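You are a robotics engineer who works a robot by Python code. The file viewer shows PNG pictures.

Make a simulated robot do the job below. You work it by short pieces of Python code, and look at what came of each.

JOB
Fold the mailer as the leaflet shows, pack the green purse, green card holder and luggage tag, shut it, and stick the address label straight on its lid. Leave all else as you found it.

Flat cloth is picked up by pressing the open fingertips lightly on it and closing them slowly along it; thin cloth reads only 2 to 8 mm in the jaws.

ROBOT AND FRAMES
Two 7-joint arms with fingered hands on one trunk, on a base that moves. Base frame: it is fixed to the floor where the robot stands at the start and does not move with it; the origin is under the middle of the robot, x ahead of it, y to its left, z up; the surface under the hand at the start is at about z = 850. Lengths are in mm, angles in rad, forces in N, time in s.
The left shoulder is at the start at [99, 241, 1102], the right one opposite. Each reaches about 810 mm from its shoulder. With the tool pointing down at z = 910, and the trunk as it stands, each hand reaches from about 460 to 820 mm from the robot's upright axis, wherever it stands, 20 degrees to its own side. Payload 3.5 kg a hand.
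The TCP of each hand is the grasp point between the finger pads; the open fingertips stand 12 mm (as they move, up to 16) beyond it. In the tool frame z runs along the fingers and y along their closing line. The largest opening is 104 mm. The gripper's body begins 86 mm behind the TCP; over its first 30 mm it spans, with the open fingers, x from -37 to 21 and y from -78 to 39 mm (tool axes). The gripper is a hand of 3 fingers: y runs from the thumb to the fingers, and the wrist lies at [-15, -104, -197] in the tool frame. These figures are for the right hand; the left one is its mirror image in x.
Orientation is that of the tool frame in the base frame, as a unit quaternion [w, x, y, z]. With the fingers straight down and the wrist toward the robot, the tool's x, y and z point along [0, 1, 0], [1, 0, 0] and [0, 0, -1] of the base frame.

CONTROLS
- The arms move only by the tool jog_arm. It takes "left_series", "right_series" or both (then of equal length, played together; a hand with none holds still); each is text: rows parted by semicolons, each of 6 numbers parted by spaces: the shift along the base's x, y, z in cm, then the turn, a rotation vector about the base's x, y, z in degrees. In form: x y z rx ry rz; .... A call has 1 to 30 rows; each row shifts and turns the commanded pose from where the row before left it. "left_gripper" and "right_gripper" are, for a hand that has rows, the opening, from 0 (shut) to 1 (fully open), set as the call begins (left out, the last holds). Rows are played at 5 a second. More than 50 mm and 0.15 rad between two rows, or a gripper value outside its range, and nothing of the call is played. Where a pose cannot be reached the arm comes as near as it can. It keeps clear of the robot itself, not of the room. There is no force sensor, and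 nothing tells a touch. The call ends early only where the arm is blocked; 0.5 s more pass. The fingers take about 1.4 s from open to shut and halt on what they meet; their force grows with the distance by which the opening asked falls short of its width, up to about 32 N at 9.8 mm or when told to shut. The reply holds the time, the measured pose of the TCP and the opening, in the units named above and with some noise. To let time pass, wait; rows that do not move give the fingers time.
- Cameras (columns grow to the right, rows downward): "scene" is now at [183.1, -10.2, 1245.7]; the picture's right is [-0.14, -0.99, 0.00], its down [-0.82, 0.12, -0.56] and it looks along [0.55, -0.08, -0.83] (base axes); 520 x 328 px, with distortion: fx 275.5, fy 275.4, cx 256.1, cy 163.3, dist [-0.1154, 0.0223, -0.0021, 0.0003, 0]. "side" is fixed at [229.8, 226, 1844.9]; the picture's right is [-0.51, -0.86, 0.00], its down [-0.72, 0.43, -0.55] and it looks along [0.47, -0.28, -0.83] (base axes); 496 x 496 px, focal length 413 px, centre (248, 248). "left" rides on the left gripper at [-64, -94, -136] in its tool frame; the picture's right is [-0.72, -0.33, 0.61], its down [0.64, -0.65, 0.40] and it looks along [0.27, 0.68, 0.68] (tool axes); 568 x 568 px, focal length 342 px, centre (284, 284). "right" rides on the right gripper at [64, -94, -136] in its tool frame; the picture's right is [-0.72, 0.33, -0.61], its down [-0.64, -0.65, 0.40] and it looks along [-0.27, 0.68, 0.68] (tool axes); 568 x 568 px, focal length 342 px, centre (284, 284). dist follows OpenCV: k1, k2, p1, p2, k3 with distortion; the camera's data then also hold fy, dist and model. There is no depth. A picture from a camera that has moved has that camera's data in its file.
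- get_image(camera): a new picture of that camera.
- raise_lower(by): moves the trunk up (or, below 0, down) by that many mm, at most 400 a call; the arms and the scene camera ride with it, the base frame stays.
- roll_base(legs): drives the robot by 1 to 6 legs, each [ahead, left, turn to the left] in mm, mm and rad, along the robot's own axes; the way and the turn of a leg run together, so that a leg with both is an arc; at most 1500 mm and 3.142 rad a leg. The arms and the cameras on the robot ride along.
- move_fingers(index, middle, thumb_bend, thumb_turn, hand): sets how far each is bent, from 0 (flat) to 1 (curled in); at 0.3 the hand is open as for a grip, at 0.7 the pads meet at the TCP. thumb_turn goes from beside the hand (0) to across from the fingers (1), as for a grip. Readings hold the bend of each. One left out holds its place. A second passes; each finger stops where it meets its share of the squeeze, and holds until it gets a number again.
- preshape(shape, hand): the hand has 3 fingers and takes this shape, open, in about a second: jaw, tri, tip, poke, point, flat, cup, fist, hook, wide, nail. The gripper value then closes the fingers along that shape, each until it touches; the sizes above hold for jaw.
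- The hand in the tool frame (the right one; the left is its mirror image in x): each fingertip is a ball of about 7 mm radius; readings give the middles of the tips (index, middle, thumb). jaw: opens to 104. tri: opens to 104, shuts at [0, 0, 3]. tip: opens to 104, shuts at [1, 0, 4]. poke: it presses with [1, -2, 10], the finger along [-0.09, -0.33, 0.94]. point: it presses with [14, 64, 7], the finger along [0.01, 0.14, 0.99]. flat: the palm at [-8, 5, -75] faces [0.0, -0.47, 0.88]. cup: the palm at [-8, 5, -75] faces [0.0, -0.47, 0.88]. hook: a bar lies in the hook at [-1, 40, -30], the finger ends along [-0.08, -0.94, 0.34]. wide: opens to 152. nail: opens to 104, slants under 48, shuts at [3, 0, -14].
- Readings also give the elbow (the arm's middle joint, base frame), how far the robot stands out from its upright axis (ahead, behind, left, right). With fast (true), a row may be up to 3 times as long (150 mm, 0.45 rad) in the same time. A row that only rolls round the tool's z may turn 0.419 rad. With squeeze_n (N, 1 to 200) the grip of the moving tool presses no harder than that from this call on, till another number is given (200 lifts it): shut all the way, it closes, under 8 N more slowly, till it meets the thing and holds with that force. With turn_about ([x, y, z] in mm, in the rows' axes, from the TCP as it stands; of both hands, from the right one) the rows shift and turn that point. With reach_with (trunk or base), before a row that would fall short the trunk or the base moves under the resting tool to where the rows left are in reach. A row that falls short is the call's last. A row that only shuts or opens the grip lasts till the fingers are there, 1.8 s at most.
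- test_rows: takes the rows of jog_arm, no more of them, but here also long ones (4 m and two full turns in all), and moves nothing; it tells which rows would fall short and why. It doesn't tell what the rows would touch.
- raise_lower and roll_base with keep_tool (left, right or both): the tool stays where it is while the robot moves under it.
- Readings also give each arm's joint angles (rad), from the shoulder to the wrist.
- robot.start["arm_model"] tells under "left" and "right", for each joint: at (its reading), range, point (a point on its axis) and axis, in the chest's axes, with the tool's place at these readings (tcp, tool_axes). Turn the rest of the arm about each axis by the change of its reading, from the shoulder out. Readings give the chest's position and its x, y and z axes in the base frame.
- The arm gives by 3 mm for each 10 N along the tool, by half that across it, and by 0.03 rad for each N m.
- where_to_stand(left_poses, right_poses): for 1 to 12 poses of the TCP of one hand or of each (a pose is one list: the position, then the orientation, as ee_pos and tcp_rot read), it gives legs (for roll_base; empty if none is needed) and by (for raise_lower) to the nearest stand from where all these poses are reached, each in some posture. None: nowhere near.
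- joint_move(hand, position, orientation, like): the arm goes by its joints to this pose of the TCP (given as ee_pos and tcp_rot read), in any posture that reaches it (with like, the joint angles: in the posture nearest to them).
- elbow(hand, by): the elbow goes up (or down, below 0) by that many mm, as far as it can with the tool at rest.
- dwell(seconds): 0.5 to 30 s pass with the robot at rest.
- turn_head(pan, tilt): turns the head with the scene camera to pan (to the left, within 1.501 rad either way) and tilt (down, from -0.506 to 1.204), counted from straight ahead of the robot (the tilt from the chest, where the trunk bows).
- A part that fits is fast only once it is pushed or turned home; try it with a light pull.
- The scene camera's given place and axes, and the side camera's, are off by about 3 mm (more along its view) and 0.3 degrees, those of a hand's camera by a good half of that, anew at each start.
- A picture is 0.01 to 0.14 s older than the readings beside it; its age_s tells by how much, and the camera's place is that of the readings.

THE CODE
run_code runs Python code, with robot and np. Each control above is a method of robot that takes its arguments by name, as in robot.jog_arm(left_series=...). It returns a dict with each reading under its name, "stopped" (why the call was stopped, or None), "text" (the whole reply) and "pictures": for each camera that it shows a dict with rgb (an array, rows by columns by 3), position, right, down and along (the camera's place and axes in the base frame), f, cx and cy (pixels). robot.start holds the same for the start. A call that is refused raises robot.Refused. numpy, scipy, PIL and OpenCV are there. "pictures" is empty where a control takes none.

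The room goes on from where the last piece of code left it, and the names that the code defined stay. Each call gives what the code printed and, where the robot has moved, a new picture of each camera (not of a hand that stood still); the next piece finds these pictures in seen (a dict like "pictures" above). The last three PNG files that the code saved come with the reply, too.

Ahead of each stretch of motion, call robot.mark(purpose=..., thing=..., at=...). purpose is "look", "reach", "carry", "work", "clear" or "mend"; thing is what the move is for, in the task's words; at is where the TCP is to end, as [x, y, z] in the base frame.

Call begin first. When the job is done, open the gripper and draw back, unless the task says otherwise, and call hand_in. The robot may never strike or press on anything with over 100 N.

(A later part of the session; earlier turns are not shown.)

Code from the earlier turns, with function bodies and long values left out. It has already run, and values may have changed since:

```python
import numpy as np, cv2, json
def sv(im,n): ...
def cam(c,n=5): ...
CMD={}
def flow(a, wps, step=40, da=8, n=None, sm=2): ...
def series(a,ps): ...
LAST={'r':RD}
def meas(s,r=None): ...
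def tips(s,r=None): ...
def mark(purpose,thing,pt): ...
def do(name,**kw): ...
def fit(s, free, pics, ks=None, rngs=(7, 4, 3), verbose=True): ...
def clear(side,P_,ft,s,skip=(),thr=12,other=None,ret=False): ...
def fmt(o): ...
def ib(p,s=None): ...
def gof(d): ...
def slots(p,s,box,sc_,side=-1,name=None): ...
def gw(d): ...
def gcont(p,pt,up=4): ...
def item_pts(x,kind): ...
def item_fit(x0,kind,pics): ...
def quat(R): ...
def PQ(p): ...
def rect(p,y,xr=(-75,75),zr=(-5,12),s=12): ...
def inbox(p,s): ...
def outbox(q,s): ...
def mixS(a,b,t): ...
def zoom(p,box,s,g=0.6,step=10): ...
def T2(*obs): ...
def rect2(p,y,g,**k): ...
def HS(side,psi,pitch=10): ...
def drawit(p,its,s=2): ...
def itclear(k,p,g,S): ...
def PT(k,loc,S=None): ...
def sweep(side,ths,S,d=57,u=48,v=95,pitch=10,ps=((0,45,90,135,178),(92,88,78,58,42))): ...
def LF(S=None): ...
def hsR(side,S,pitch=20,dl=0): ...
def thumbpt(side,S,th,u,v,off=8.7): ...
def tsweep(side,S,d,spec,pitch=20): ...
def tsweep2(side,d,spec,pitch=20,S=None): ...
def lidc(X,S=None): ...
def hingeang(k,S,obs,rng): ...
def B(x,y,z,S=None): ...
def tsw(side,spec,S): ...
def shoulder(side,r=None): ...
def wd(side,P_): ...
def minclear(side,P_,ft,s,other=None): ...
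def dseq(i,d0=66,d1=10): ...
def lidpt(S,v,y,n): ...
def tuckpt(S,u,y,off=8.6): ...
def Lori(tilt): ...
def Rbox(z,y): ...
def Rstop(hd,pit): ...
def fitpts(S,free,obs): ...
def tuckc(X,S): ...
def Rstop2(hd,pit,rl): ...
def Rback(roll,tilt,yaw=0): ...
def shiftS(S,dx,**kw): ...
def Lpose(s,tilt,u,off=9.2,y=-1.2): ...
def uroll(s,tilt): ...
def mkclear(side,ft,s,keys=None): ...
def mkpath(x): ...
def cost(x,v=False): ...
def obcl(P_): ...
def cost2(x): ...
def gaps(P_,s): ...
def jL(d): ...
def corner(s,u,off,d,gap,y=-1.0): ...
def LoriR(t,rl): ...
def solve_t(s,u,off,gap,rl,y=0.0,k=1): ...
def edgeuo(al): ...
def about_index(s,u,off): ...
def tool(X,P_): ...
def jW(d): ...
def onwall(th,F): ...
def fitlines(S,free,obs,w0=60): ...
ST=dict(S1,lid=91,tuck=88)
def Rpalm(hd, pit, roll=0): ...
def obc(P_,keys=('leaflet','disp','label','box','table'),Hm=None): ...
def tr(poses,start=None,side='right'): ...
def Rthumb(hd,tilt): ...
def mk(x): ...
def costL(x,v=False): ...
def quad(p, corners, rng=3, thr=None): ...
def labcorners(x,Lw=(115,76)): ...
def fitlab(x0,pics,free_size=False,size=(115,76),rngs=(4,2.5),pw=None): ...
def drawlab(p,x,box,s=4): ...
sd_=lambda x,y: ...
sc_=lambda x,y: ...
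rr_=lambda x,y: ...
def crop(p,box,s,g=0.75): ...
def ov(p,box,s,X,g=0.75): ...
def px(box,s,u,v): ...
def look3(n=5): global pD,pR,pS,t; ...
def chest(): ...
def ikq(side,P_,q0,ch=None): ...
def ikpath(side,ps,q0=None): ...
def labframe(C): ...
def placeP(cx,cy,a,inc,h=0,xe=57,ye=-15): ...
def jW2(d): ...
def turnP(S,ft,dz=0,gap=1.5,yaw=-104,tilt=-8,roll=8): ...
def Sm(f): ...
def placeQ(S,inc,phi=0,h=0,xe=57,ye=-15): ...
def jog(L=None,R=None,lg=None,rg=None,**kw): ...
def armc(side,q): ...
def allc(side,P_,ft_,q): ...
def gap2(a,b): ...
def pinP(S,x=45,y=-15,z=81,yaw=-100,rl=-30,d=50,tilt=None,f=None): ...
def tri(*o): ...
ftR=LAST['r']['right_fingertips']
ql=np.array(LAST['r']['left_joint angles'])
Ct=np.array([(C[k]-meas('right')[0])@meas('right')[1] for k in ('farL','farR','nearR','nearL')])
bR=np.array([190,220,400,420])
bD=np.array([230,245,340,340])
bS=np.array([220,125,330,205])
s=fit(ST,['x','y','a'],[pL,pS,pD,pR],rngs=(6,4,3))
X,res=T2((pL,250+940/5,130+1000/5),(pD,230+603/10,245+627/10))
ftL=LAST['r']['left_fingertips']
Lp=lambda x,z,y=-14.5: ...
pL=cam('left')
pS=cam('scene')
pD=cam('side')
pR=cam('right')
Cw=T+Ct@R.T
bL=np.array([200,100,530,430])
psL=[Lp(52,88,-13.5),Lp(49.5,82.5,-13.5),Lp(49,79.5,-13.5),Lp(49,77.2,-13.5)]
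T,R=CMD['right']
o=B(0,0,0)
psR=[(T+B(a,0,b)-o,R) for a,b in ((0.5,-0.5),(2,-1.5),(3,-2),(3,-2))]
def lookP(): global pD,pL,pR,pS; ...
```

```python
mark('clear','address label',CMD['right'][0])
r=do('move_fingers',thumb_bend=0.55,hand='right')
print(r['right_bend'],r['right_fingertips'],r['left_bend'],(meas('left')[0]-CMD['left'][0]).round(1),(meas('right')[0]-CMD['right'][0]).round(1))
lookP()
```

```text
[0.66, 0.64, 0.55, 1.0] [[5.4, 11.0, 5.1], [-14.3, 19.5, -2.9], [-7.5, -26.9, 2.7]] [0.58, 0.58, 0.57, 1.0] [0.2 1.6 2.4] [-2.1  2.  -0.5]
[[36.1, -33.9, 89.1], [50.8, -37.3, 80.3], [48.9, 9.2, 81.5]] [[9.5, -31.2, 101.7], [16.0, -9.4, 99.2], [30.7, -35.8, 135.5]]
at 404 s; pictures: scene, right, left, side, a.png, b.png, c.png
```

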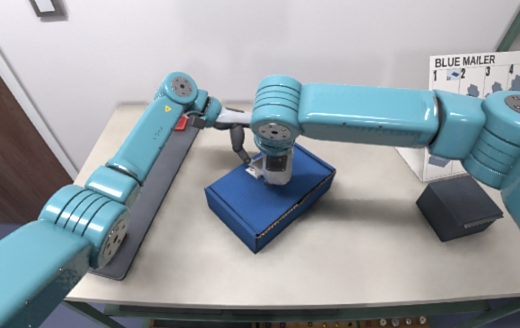

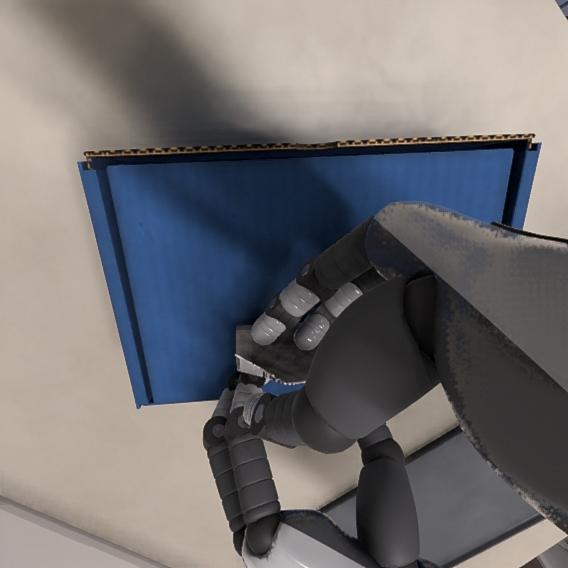

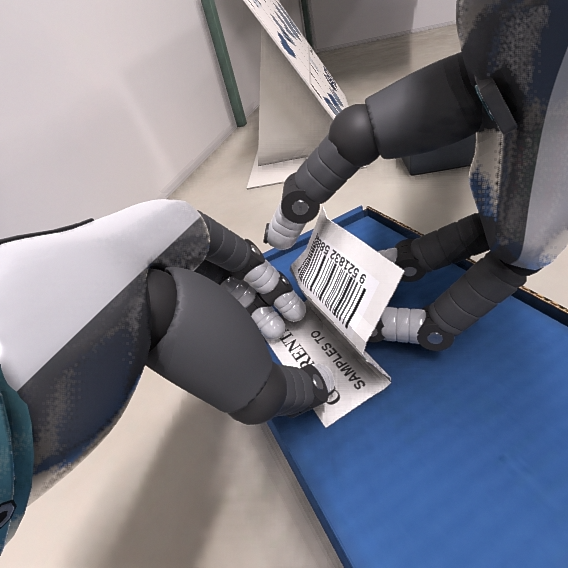

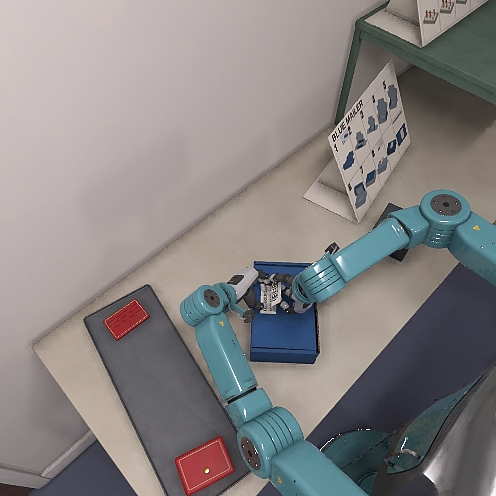

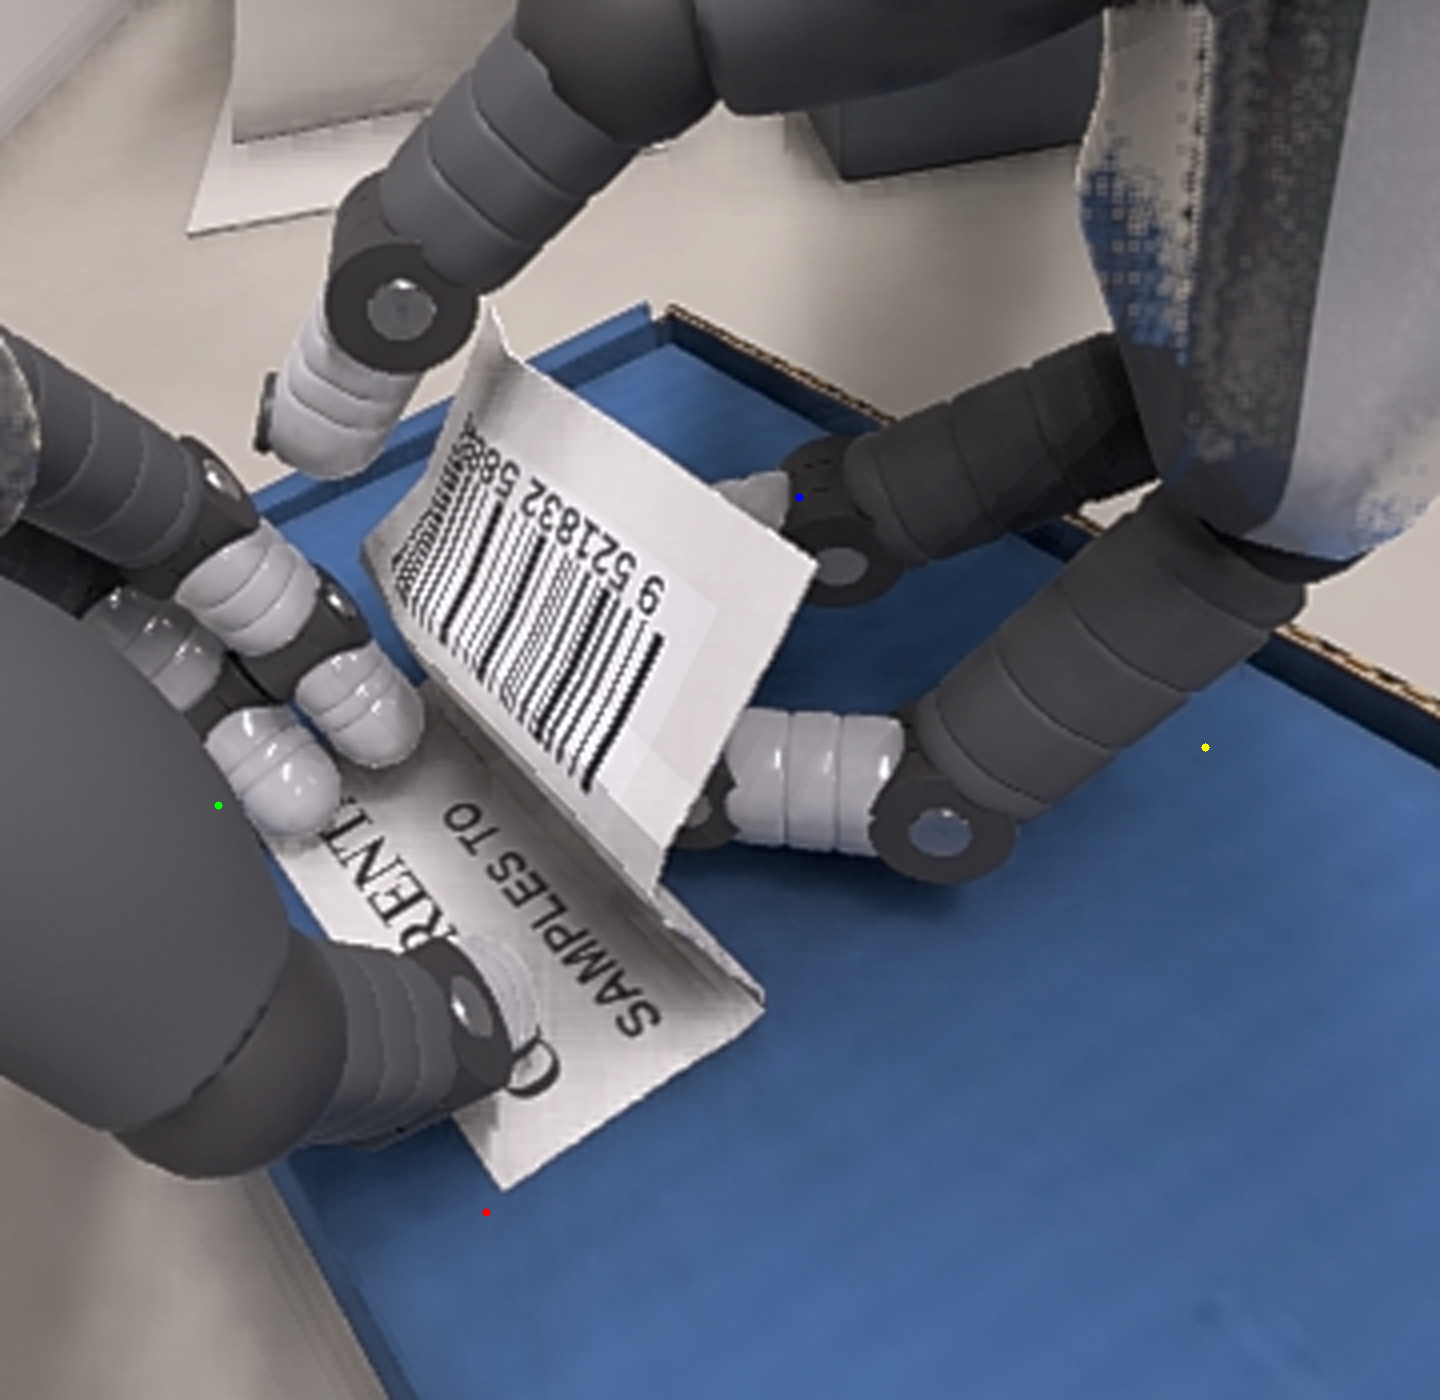

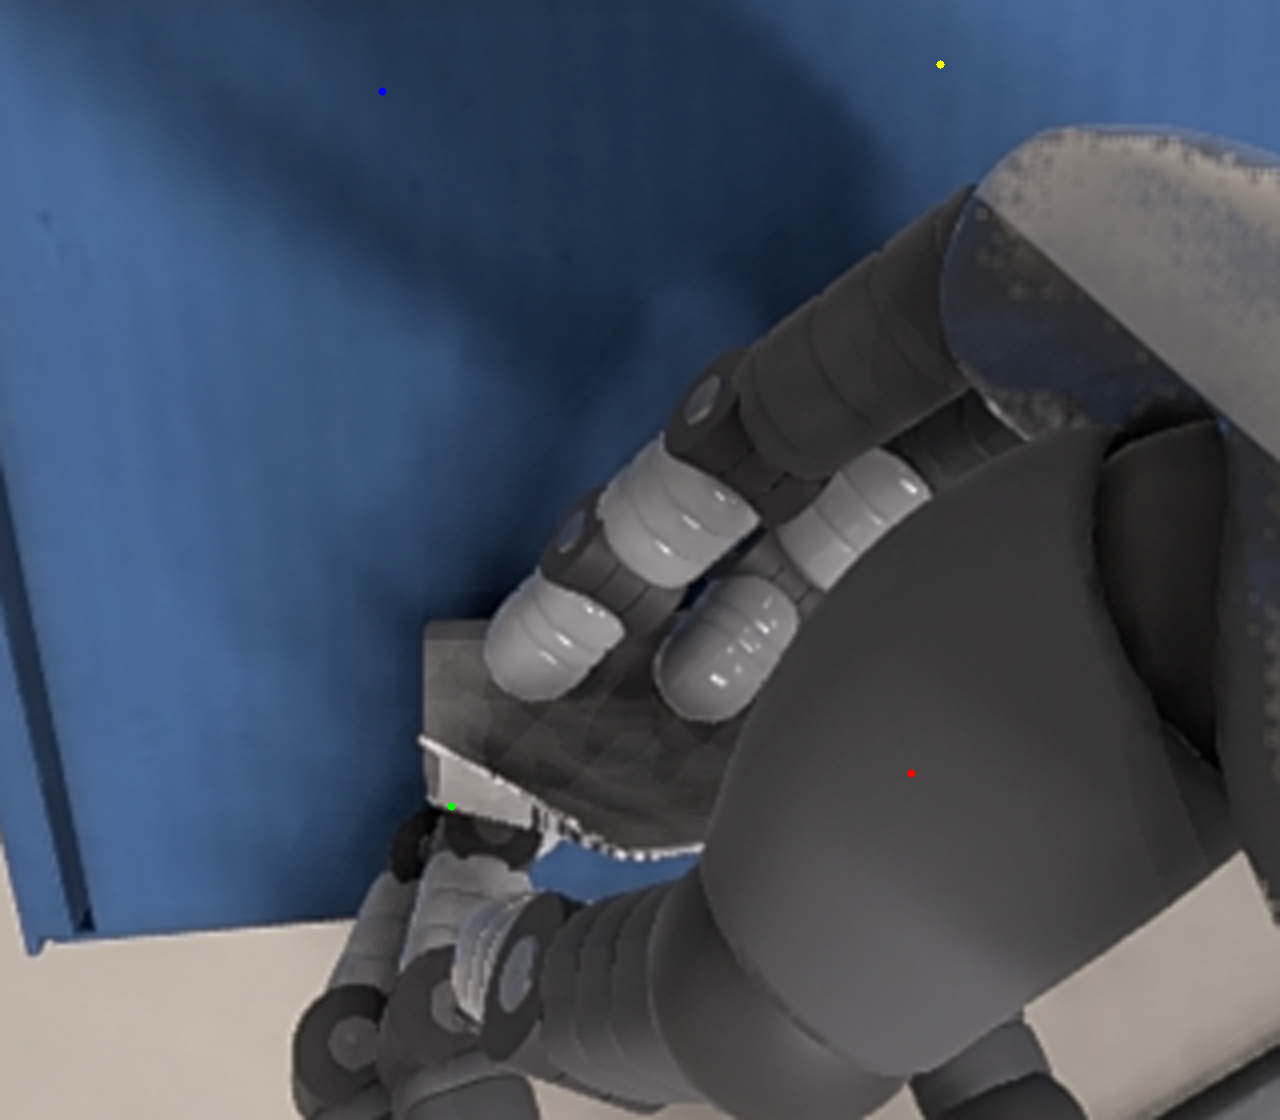

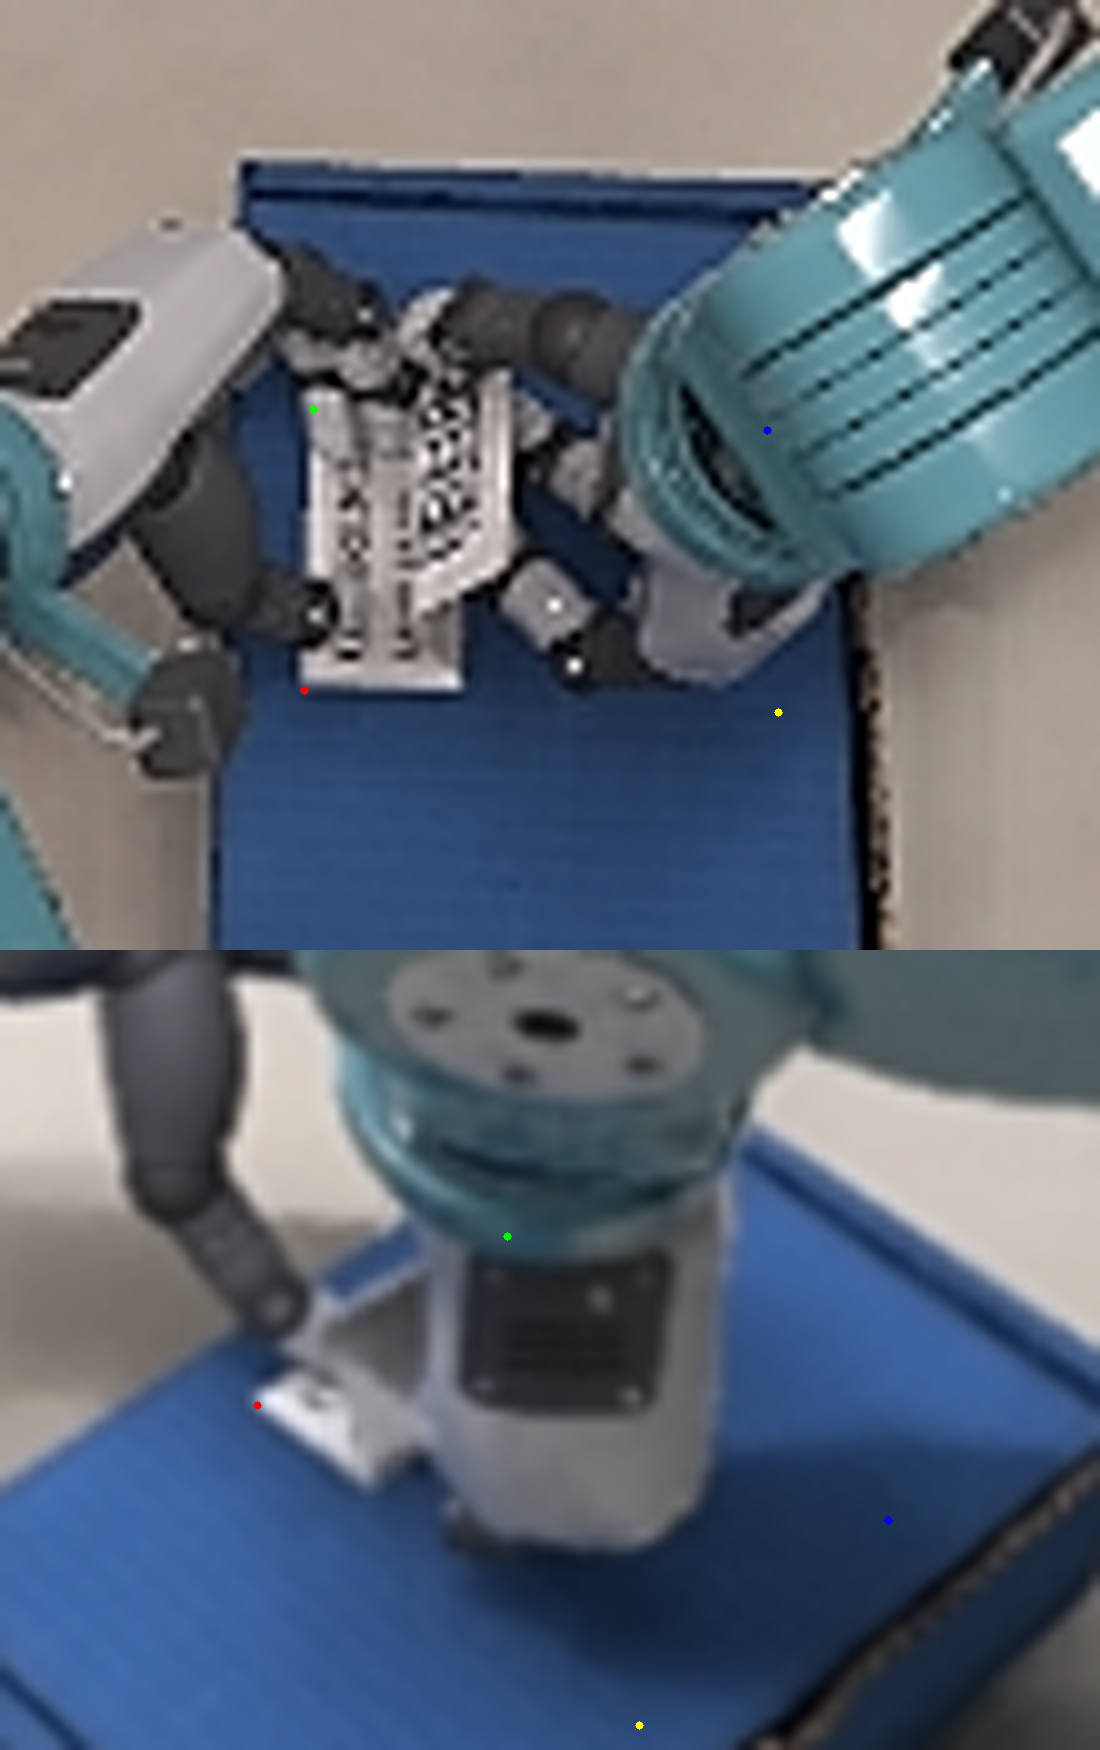

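```python
T,R=CMD['right']; ftR=LAST['r']['right_fingertips']
psR=[(T+B(a,b,c)-o,R) for a,b,c in ((-8,0,0.5),(-20,0,1),(-33,0,1),(-46,0,1),(-59,0,1),(-72,0,1),(-85,-1,2),(-100,-4,6),(-113,-10,14))]
for P_ in psR: print(round(wd('right',P_)),fmt(clear('right',P_,ftR,ST,thr=8)),gap2(allc('left',meas('left'),LAST['r']['left_fingertips'],np.array(LAST['r']['left_joint angles'])),allc('right',P_,ftR,ikq('right',P_,np.array(LAST['r']['right_joint angles']))[0])))
print(tr(psR))
```

```text
431 box/middle:5.9 box/midtip:6.3 {'all': 16}
419 box/middle:6.4 box/midtip:6.8 {'all': 27}
407 box/middle:6.4 box/midtip:6.8 {'all': 39}
394 box/middle:6.4 box/midtip:6.8 {'all': 50}
382 box/middle:6.4 box/midtip:6.8 {'all': 62}
369 box/middle:6.5 box/midtip:6.8 {'all': 74}
357 box/middle:7.8 box/midtip:7.8 {'all': 86}
344  {'all': 102}
332  {'all': 117}
every row is in reach
at 404 s; pictures: scene, side
```

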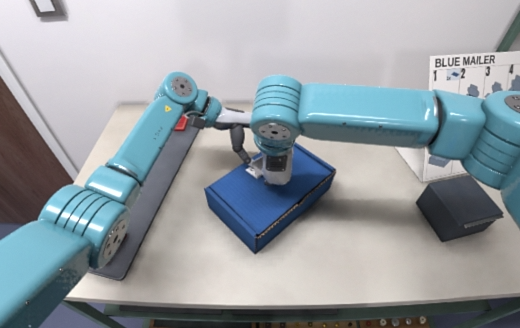

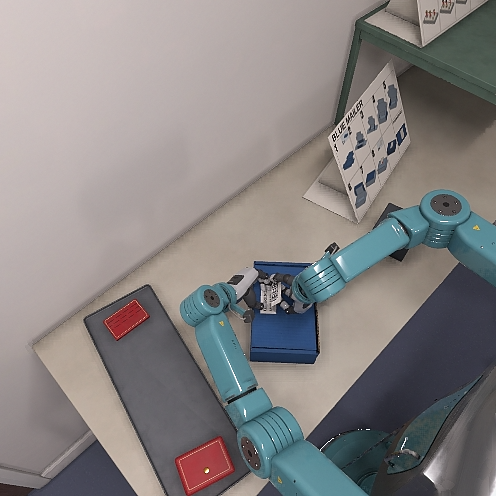

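```python
mark('clear','address label',psR[-1][0])
r=jog(R=psR)
pL=cam('left'); pS=cam('scene'); pD=cam('side'); pR=cam('right')
ref=np.array([B(58,25.9,73),B(58,-51,73),B(-56.6,-51,71.5),B(-56.6,25.9,71.5)])
sv(ov(pL,np.array([200,130,560,480]),4,ref,0.8),'a.png'); sv(np.vstack([ov(pD,bD,10,ref,1),ov(pS,bS,10,ref,1)]),'c.png')
```

```text
right [-20.9 -52.5 127.9] err [-2.5  2.  -0.5] 0.2 [0.66, 0.56, 0.58, 1.0] [[5.4, 11.0, 5.1], [-10.9, 26.5, 3.0], [-7.1, -25.8, 1.6]] [ 1.6  0.6 -1.6  2.1  1.1 -1.5 -1.5]
at 406 s; pictures: scene, right, side, a.png, c.png
```

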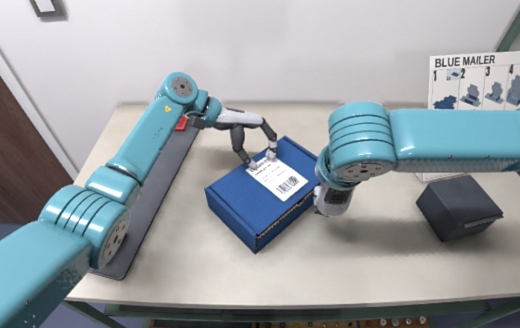

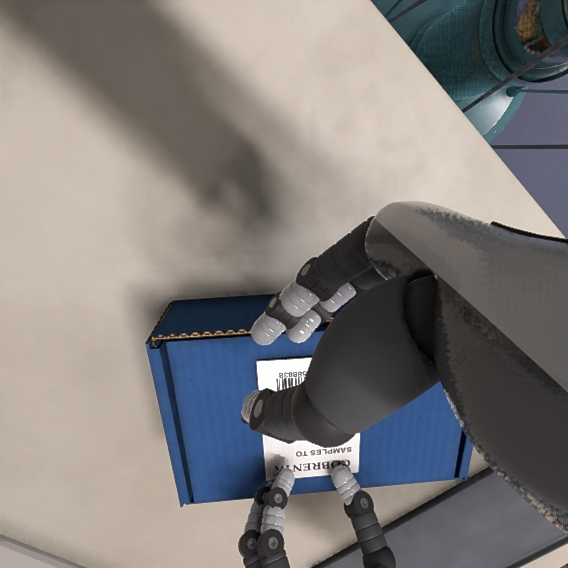

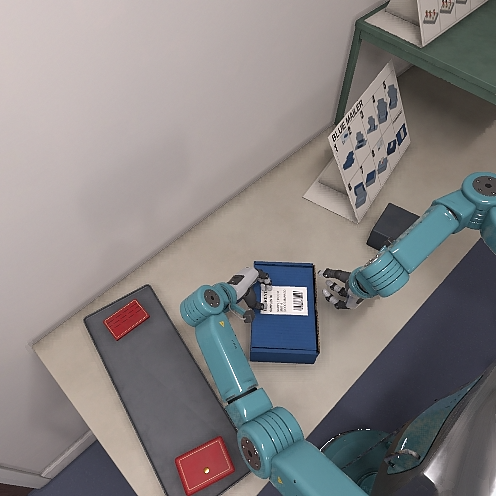

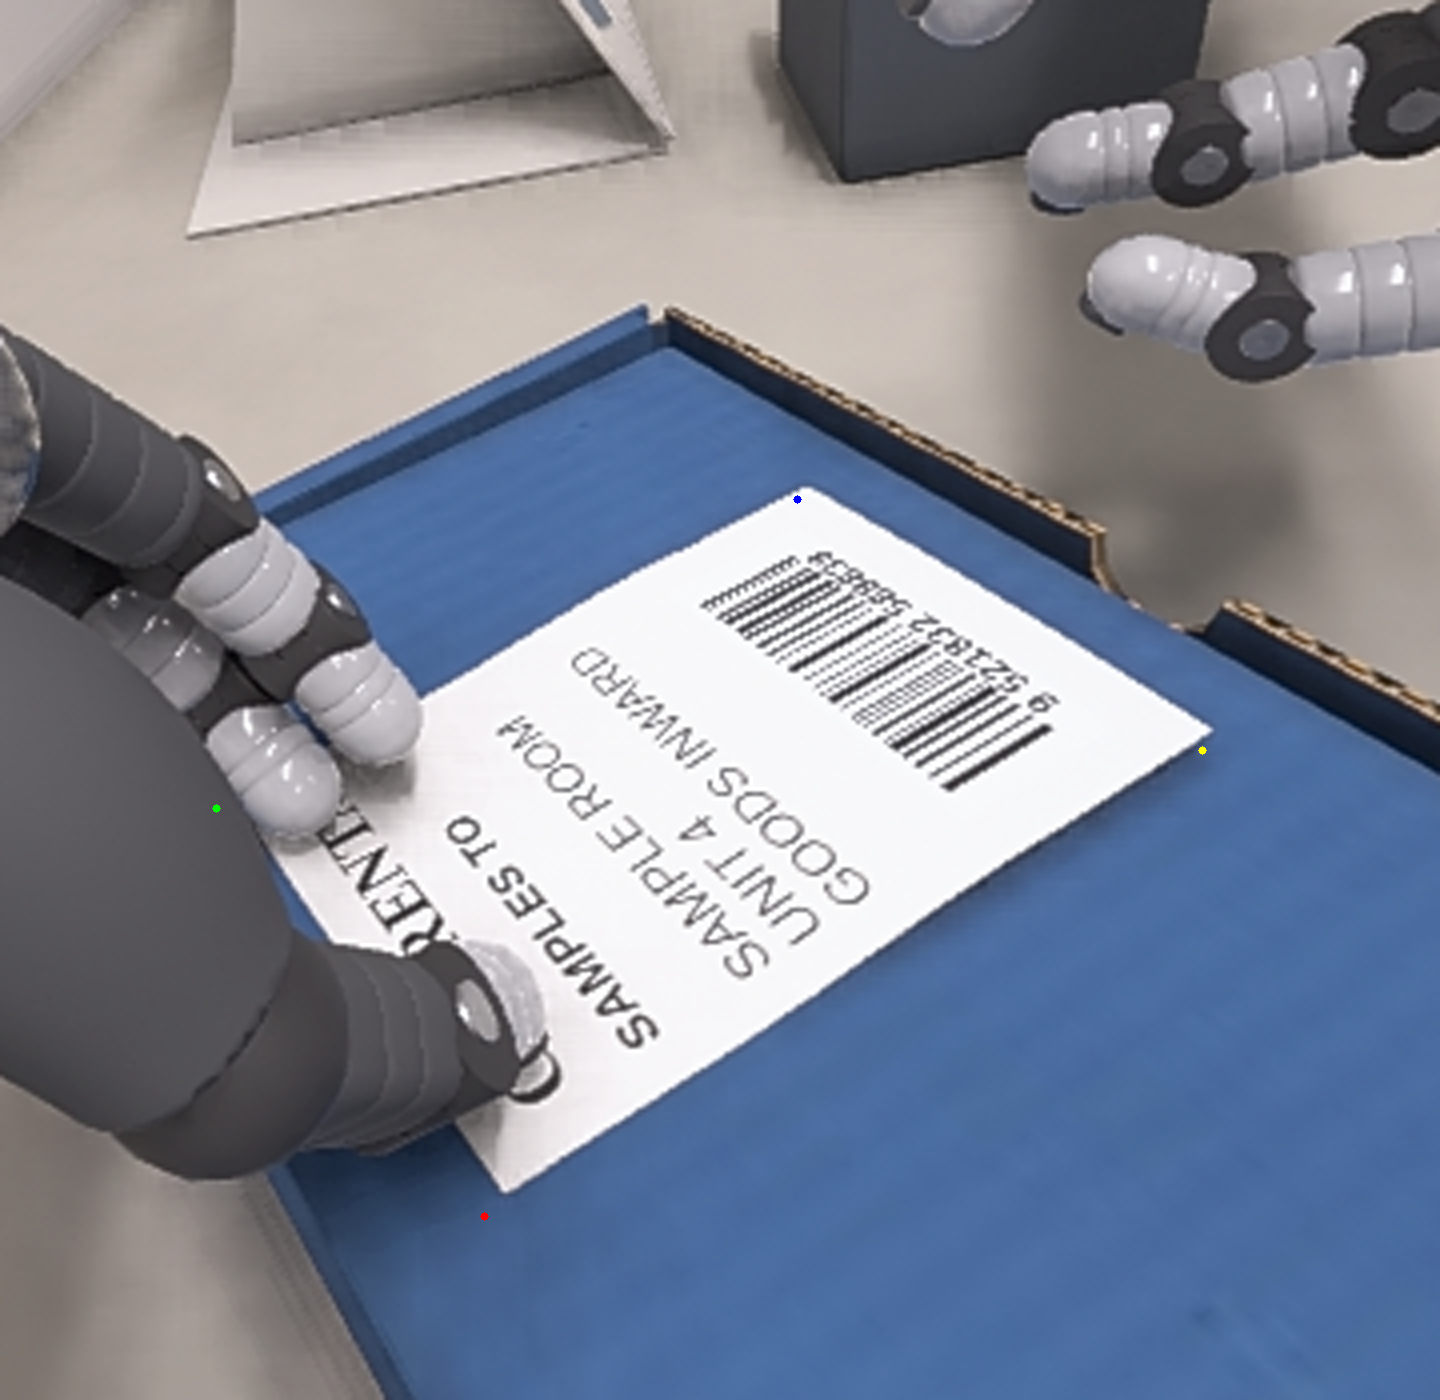

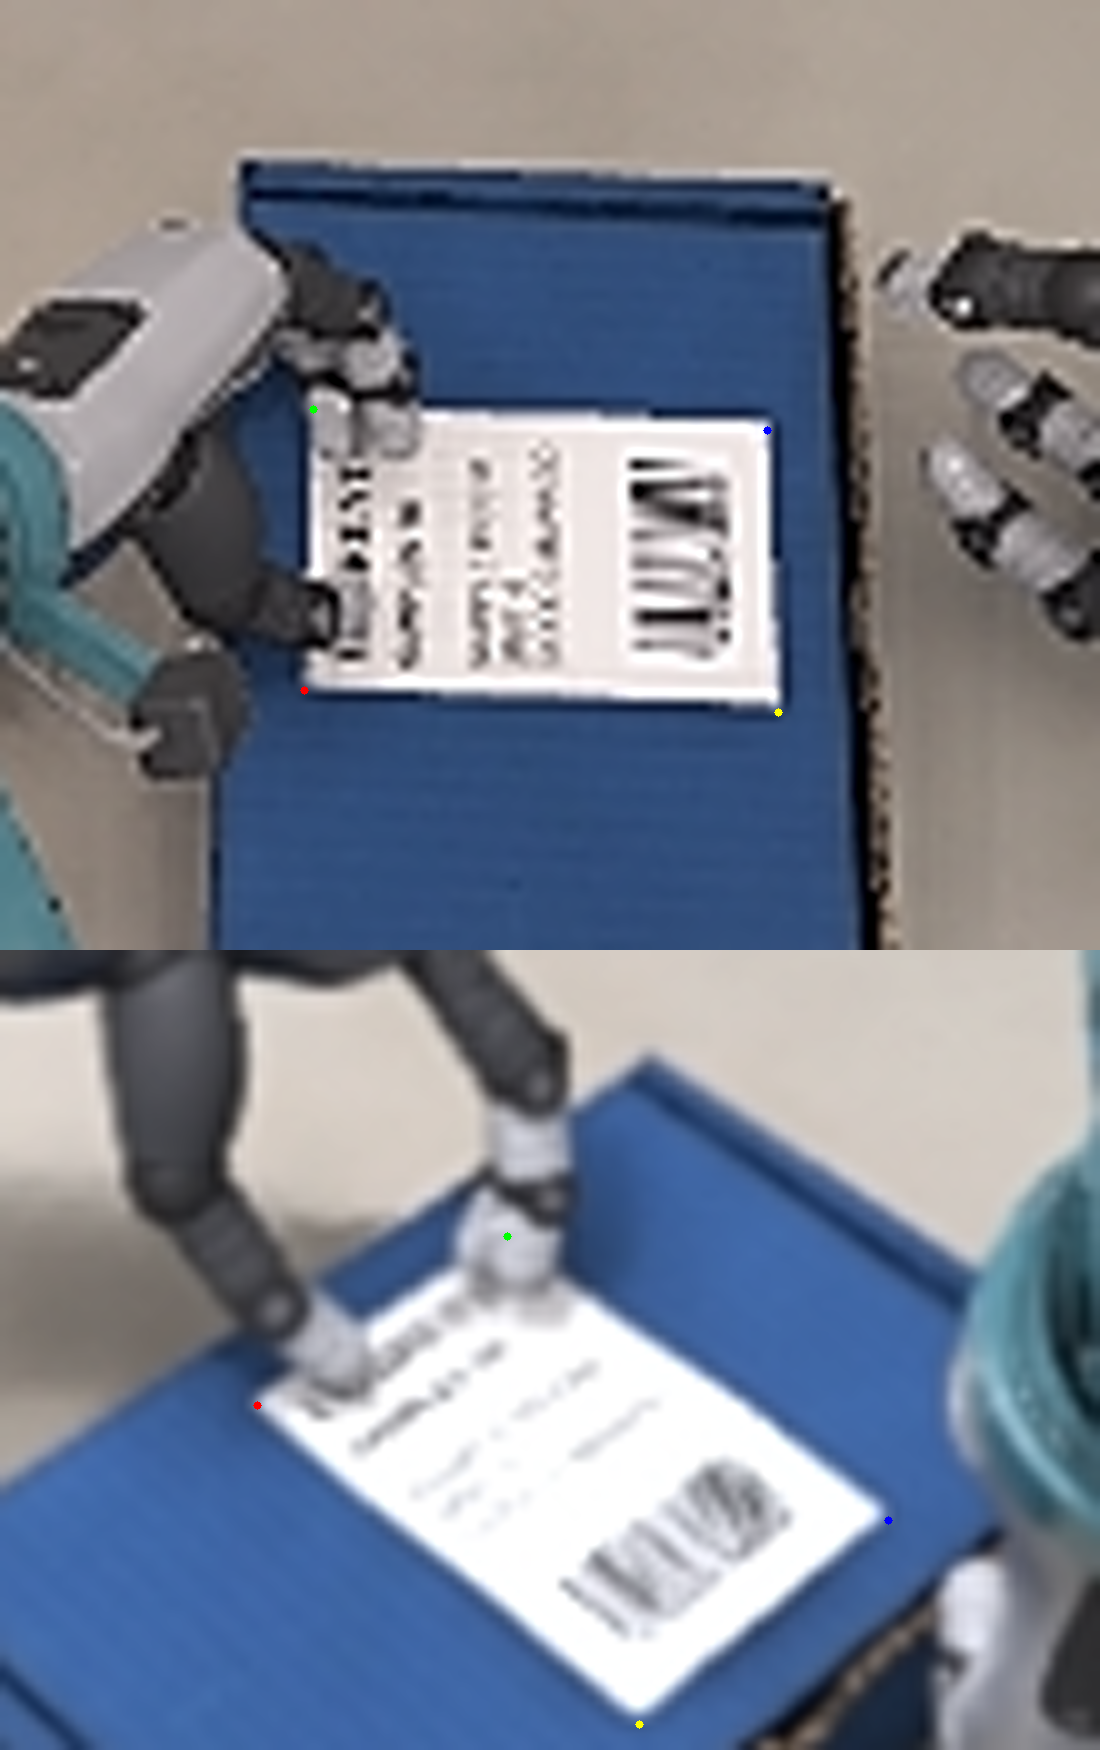

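```python
s=fit(ST,['x','y','a'],[pL,pS,pD,pR],rngs=(6,4,3))
bL=np.array([200,130,560,480]); cL=(pL,bL,4); cD=(pD,bD,10); cS=(pS,bS,10)
sv(crop(pR,(130,280,490,520),5,0.8),'a.png')
for n,o_ in [('farL',[(cL,(505,1195)),(cD,(303,687)),(cS,(257,1403-950))]),('nearL',[(cL,(1213,732)),(cD,(781,706)),(cS,(640,1718-950))]),('nearR',[(cL,(808,485)),(cD,(771,420)),(cS,(889,1513-950))])]:
    X,res=tri(*o_); print(n,ib(X,s).round(1),res)
```

```text
755 medres 0.65 {'x': '25.2+-0.1', 'y': '41.9+-0.1', 'a': '42.9+-0.1'}
farL [56.7 28.  74.7] [1.1, 1.3, 0.3]
nearL [-57.4  27.1  73.8] [0.2, 0.3, 0.1]
nearR [-57.4 -49.6  74.1] [0.6, 0.6, 0.2]
at 406 s; pictures: a.png
```

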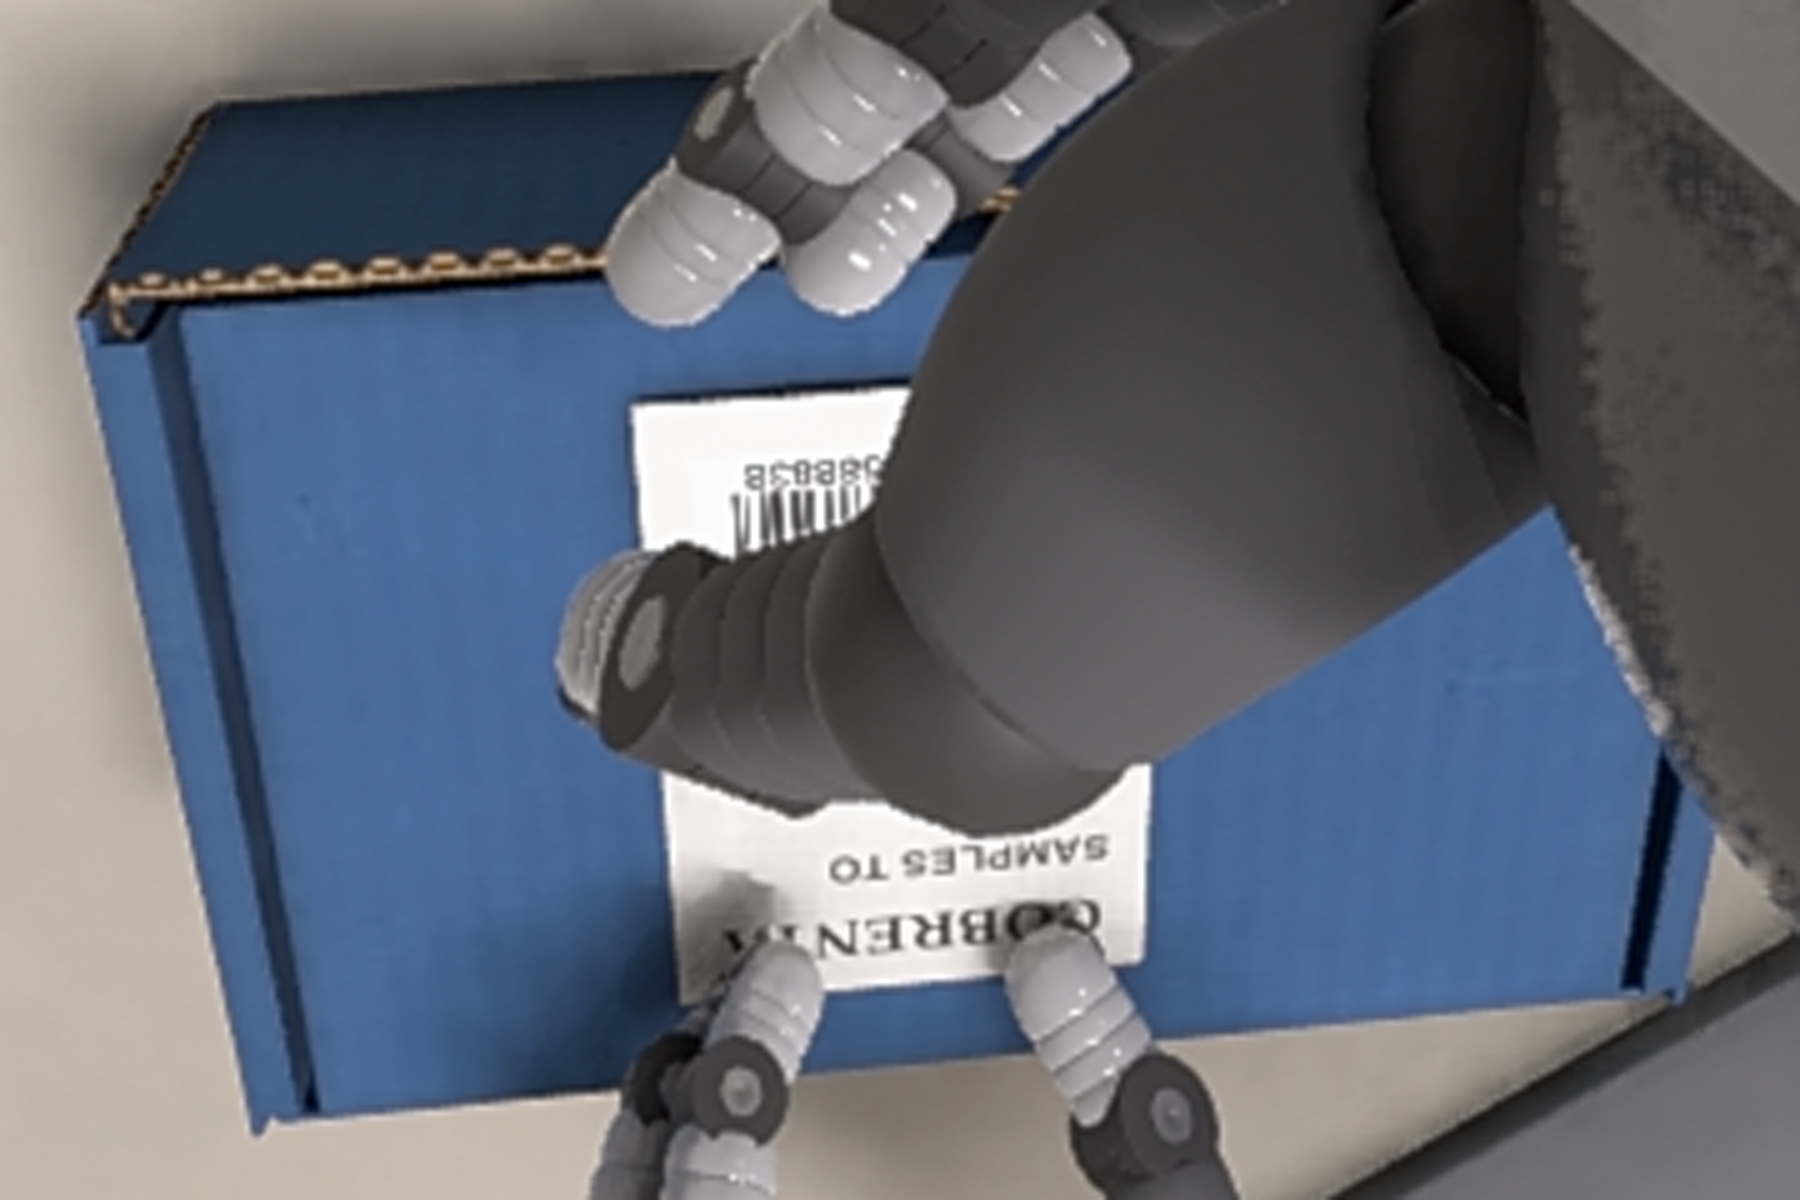

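```python
ST.update(x=s['x'],y=s['y'],a=s['a']); o=B(0,0,0)
f50=np.array([[-5.2,24.9,3.4],[10.7,23.8,4.3],[0,-26,3.4]])
zc=lambda x: 80.8-(50-x)*0.033
def Lq(x,dz,y=-11.5,rl=-22,f=f50,yaw=-100): return pinP(ST,x=x,y=y,z=zc(x)+dz,rl=rl,f=f,yaw=yaw)
psL=[Lq(49,6,-13,-30),Lq(40,14,-12,-28),Lq(20,14,rl=-25),Lq(4,9),Lq(2,1),Lq(2,-5),Lq(2,-5),Lq(2,-5),Lq(2,5),Lq(-8,14),Lq(-28,14),Lq(-42,9),Lq(-44,1),Lq(-44,-5),Lq(-44,-5),Lq(-44,-5),Lq(-44,5),Lq(-43,14)]
T,R=CMD['right']
PRest=(np.array([-10,-175,190.]),Rpalm(5,28))
psR=flow(CMD['right'],[(T+[-8,-45,28],R),PRest],n=8)
print([round(wd('right',P_)) for P_ in psR],[fmt(clear('right',P_,ftR,ST,thr=30)) for P_ in psR])
print(robot.test_rows(left_series=series(CMD['left'],psL),right_series=series(CMD['right'],psR+[psR[-1]]*10))['text'][:300])
q,e,m=ikpath('left',psL); print(q.round(2),e,m,armc('left',q)[7].round())
print(ib(psL[5][0]+f50@psL[5][1].T).round(1))
```

```text
[324, 316, 310, 305, 301, 299, 298, 299] ['', '', '', '', '', '', '', '']
every row is in reach
left fingertips at the last pose, as now bent (base frame): [[561.0, -144.0, 949.0], [571.0, -132.0, 944.0], [529.0, -108.0, 945.0]]
right fingertips at the last pose, as now bent (base frame): [[582.0, -301.0, 1028.0], [569.0, -288.0, 1016.0], [592.0, -284.0, 1062.0]]
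[ 0.9 -0.  -0.5  1.4 -2.2  1.4  3. ] 0.0006616566410391518 0.03000000000000025 [-212.  291.  158.   55.]
[[-11.9 -34.9  81.1]
 [  2.4 -37.   74.2]
 [  1.6  14.   74.2]]
at 406 s; pictures: scene, side
```

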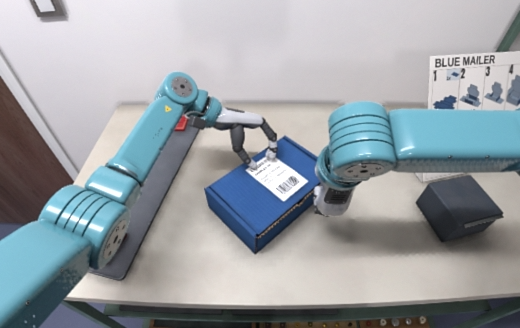

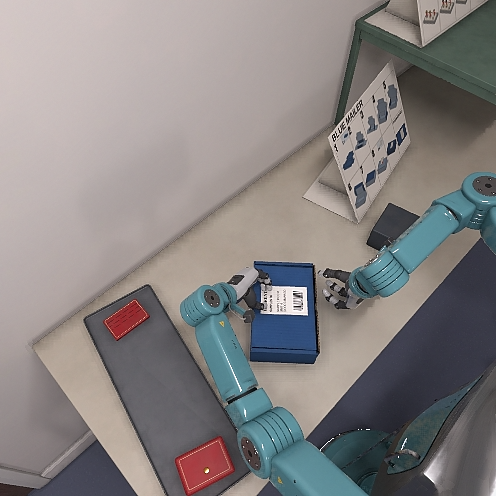

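```python
def Lq(x,dz,y=-11.5,rl=-26,f=f50,yaw=None):
    yaw=np.interp(x,[-44,49],[-108,-100]) if yaw is None else yaw
    return pinP(ST,x=x,y=y,z=zc(x)+dz,rl=rl,f=f,yaw=yaw)
psL=[Lq(49,6,-13,-30),Lq(40,14,-12,-28),Lq(20,14),Lq(4,9),Lq(2,1),Lq(2,-5),Lq(2,-5),Lq(2,-5),Lq(2,5),Lq(-8,14),Lq(-28,14),Lq(-41,9),Lq(-43,1),Lq(-43,-5),Lq(-43,-5),Lq(-43,-5),Lq(-43,5),Lq(-42,14)]
print(ib(psL[13][0]+f50@psL[13][1].T).round(1).tolist(),ikpath('left',psL))
mark('work','address label',psL[13][0])
r=jog(L=psL,R=psR,rg=1.0)
pL=cam('left'); pS=cam('scene'); pD=cam('side'); pR=cam('right')
print(ib(tips('left')).round(1))
sv(crop(pL,(100,150,568,568),3,0.8),'a.png'); sv(np.vstack([ov(pD,bD,10,ref,1),ov(pS,bS,10,ref,1)]),'c.png')
```

```text
[[-59.6, -32.7, 80.6], [-46.3, -36.8, 72.7], [-39.7, 13.8, 72.7]] (array([ 0.9, -0. , -0.5,  1.2, -2. ,  1.5,  2.8]), np.float64(0.0004810990698041202), np.float64(0.20382710592425912))
left [-2.   5.7 99.4] err [-1.6  2.6  1.7] 0.4 [0.57, 0.57, 0.56, 1.0] [[-6.8, 23.4, 3.2], [10.7, 24.7, 4.2], [0.4, -24.9, 3.0]] [ 0.9 -0.  -0.6  1.2 -2.   1.4  2.8]
right [ -11.2 -174.   190.8] err [-1.2  1.   0.8] 0.2 [0.3, 0.93, 0.34, 0.97] [[-0.2, 59.3, 1.5], [-9.2, -4.9, -46.8], [0.3, -60.1, 1.0]] [ 1.7  1.1 -1.6  2.3  1.2 -1.4 -2. ]
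[[-58.7 -27.9 102. ]
 [-44.7 -34.6  93.6]
 [-38.1  15.6  93.9]]
at 410 s; pictures: scene, right, left, side, a.png, c.png
```

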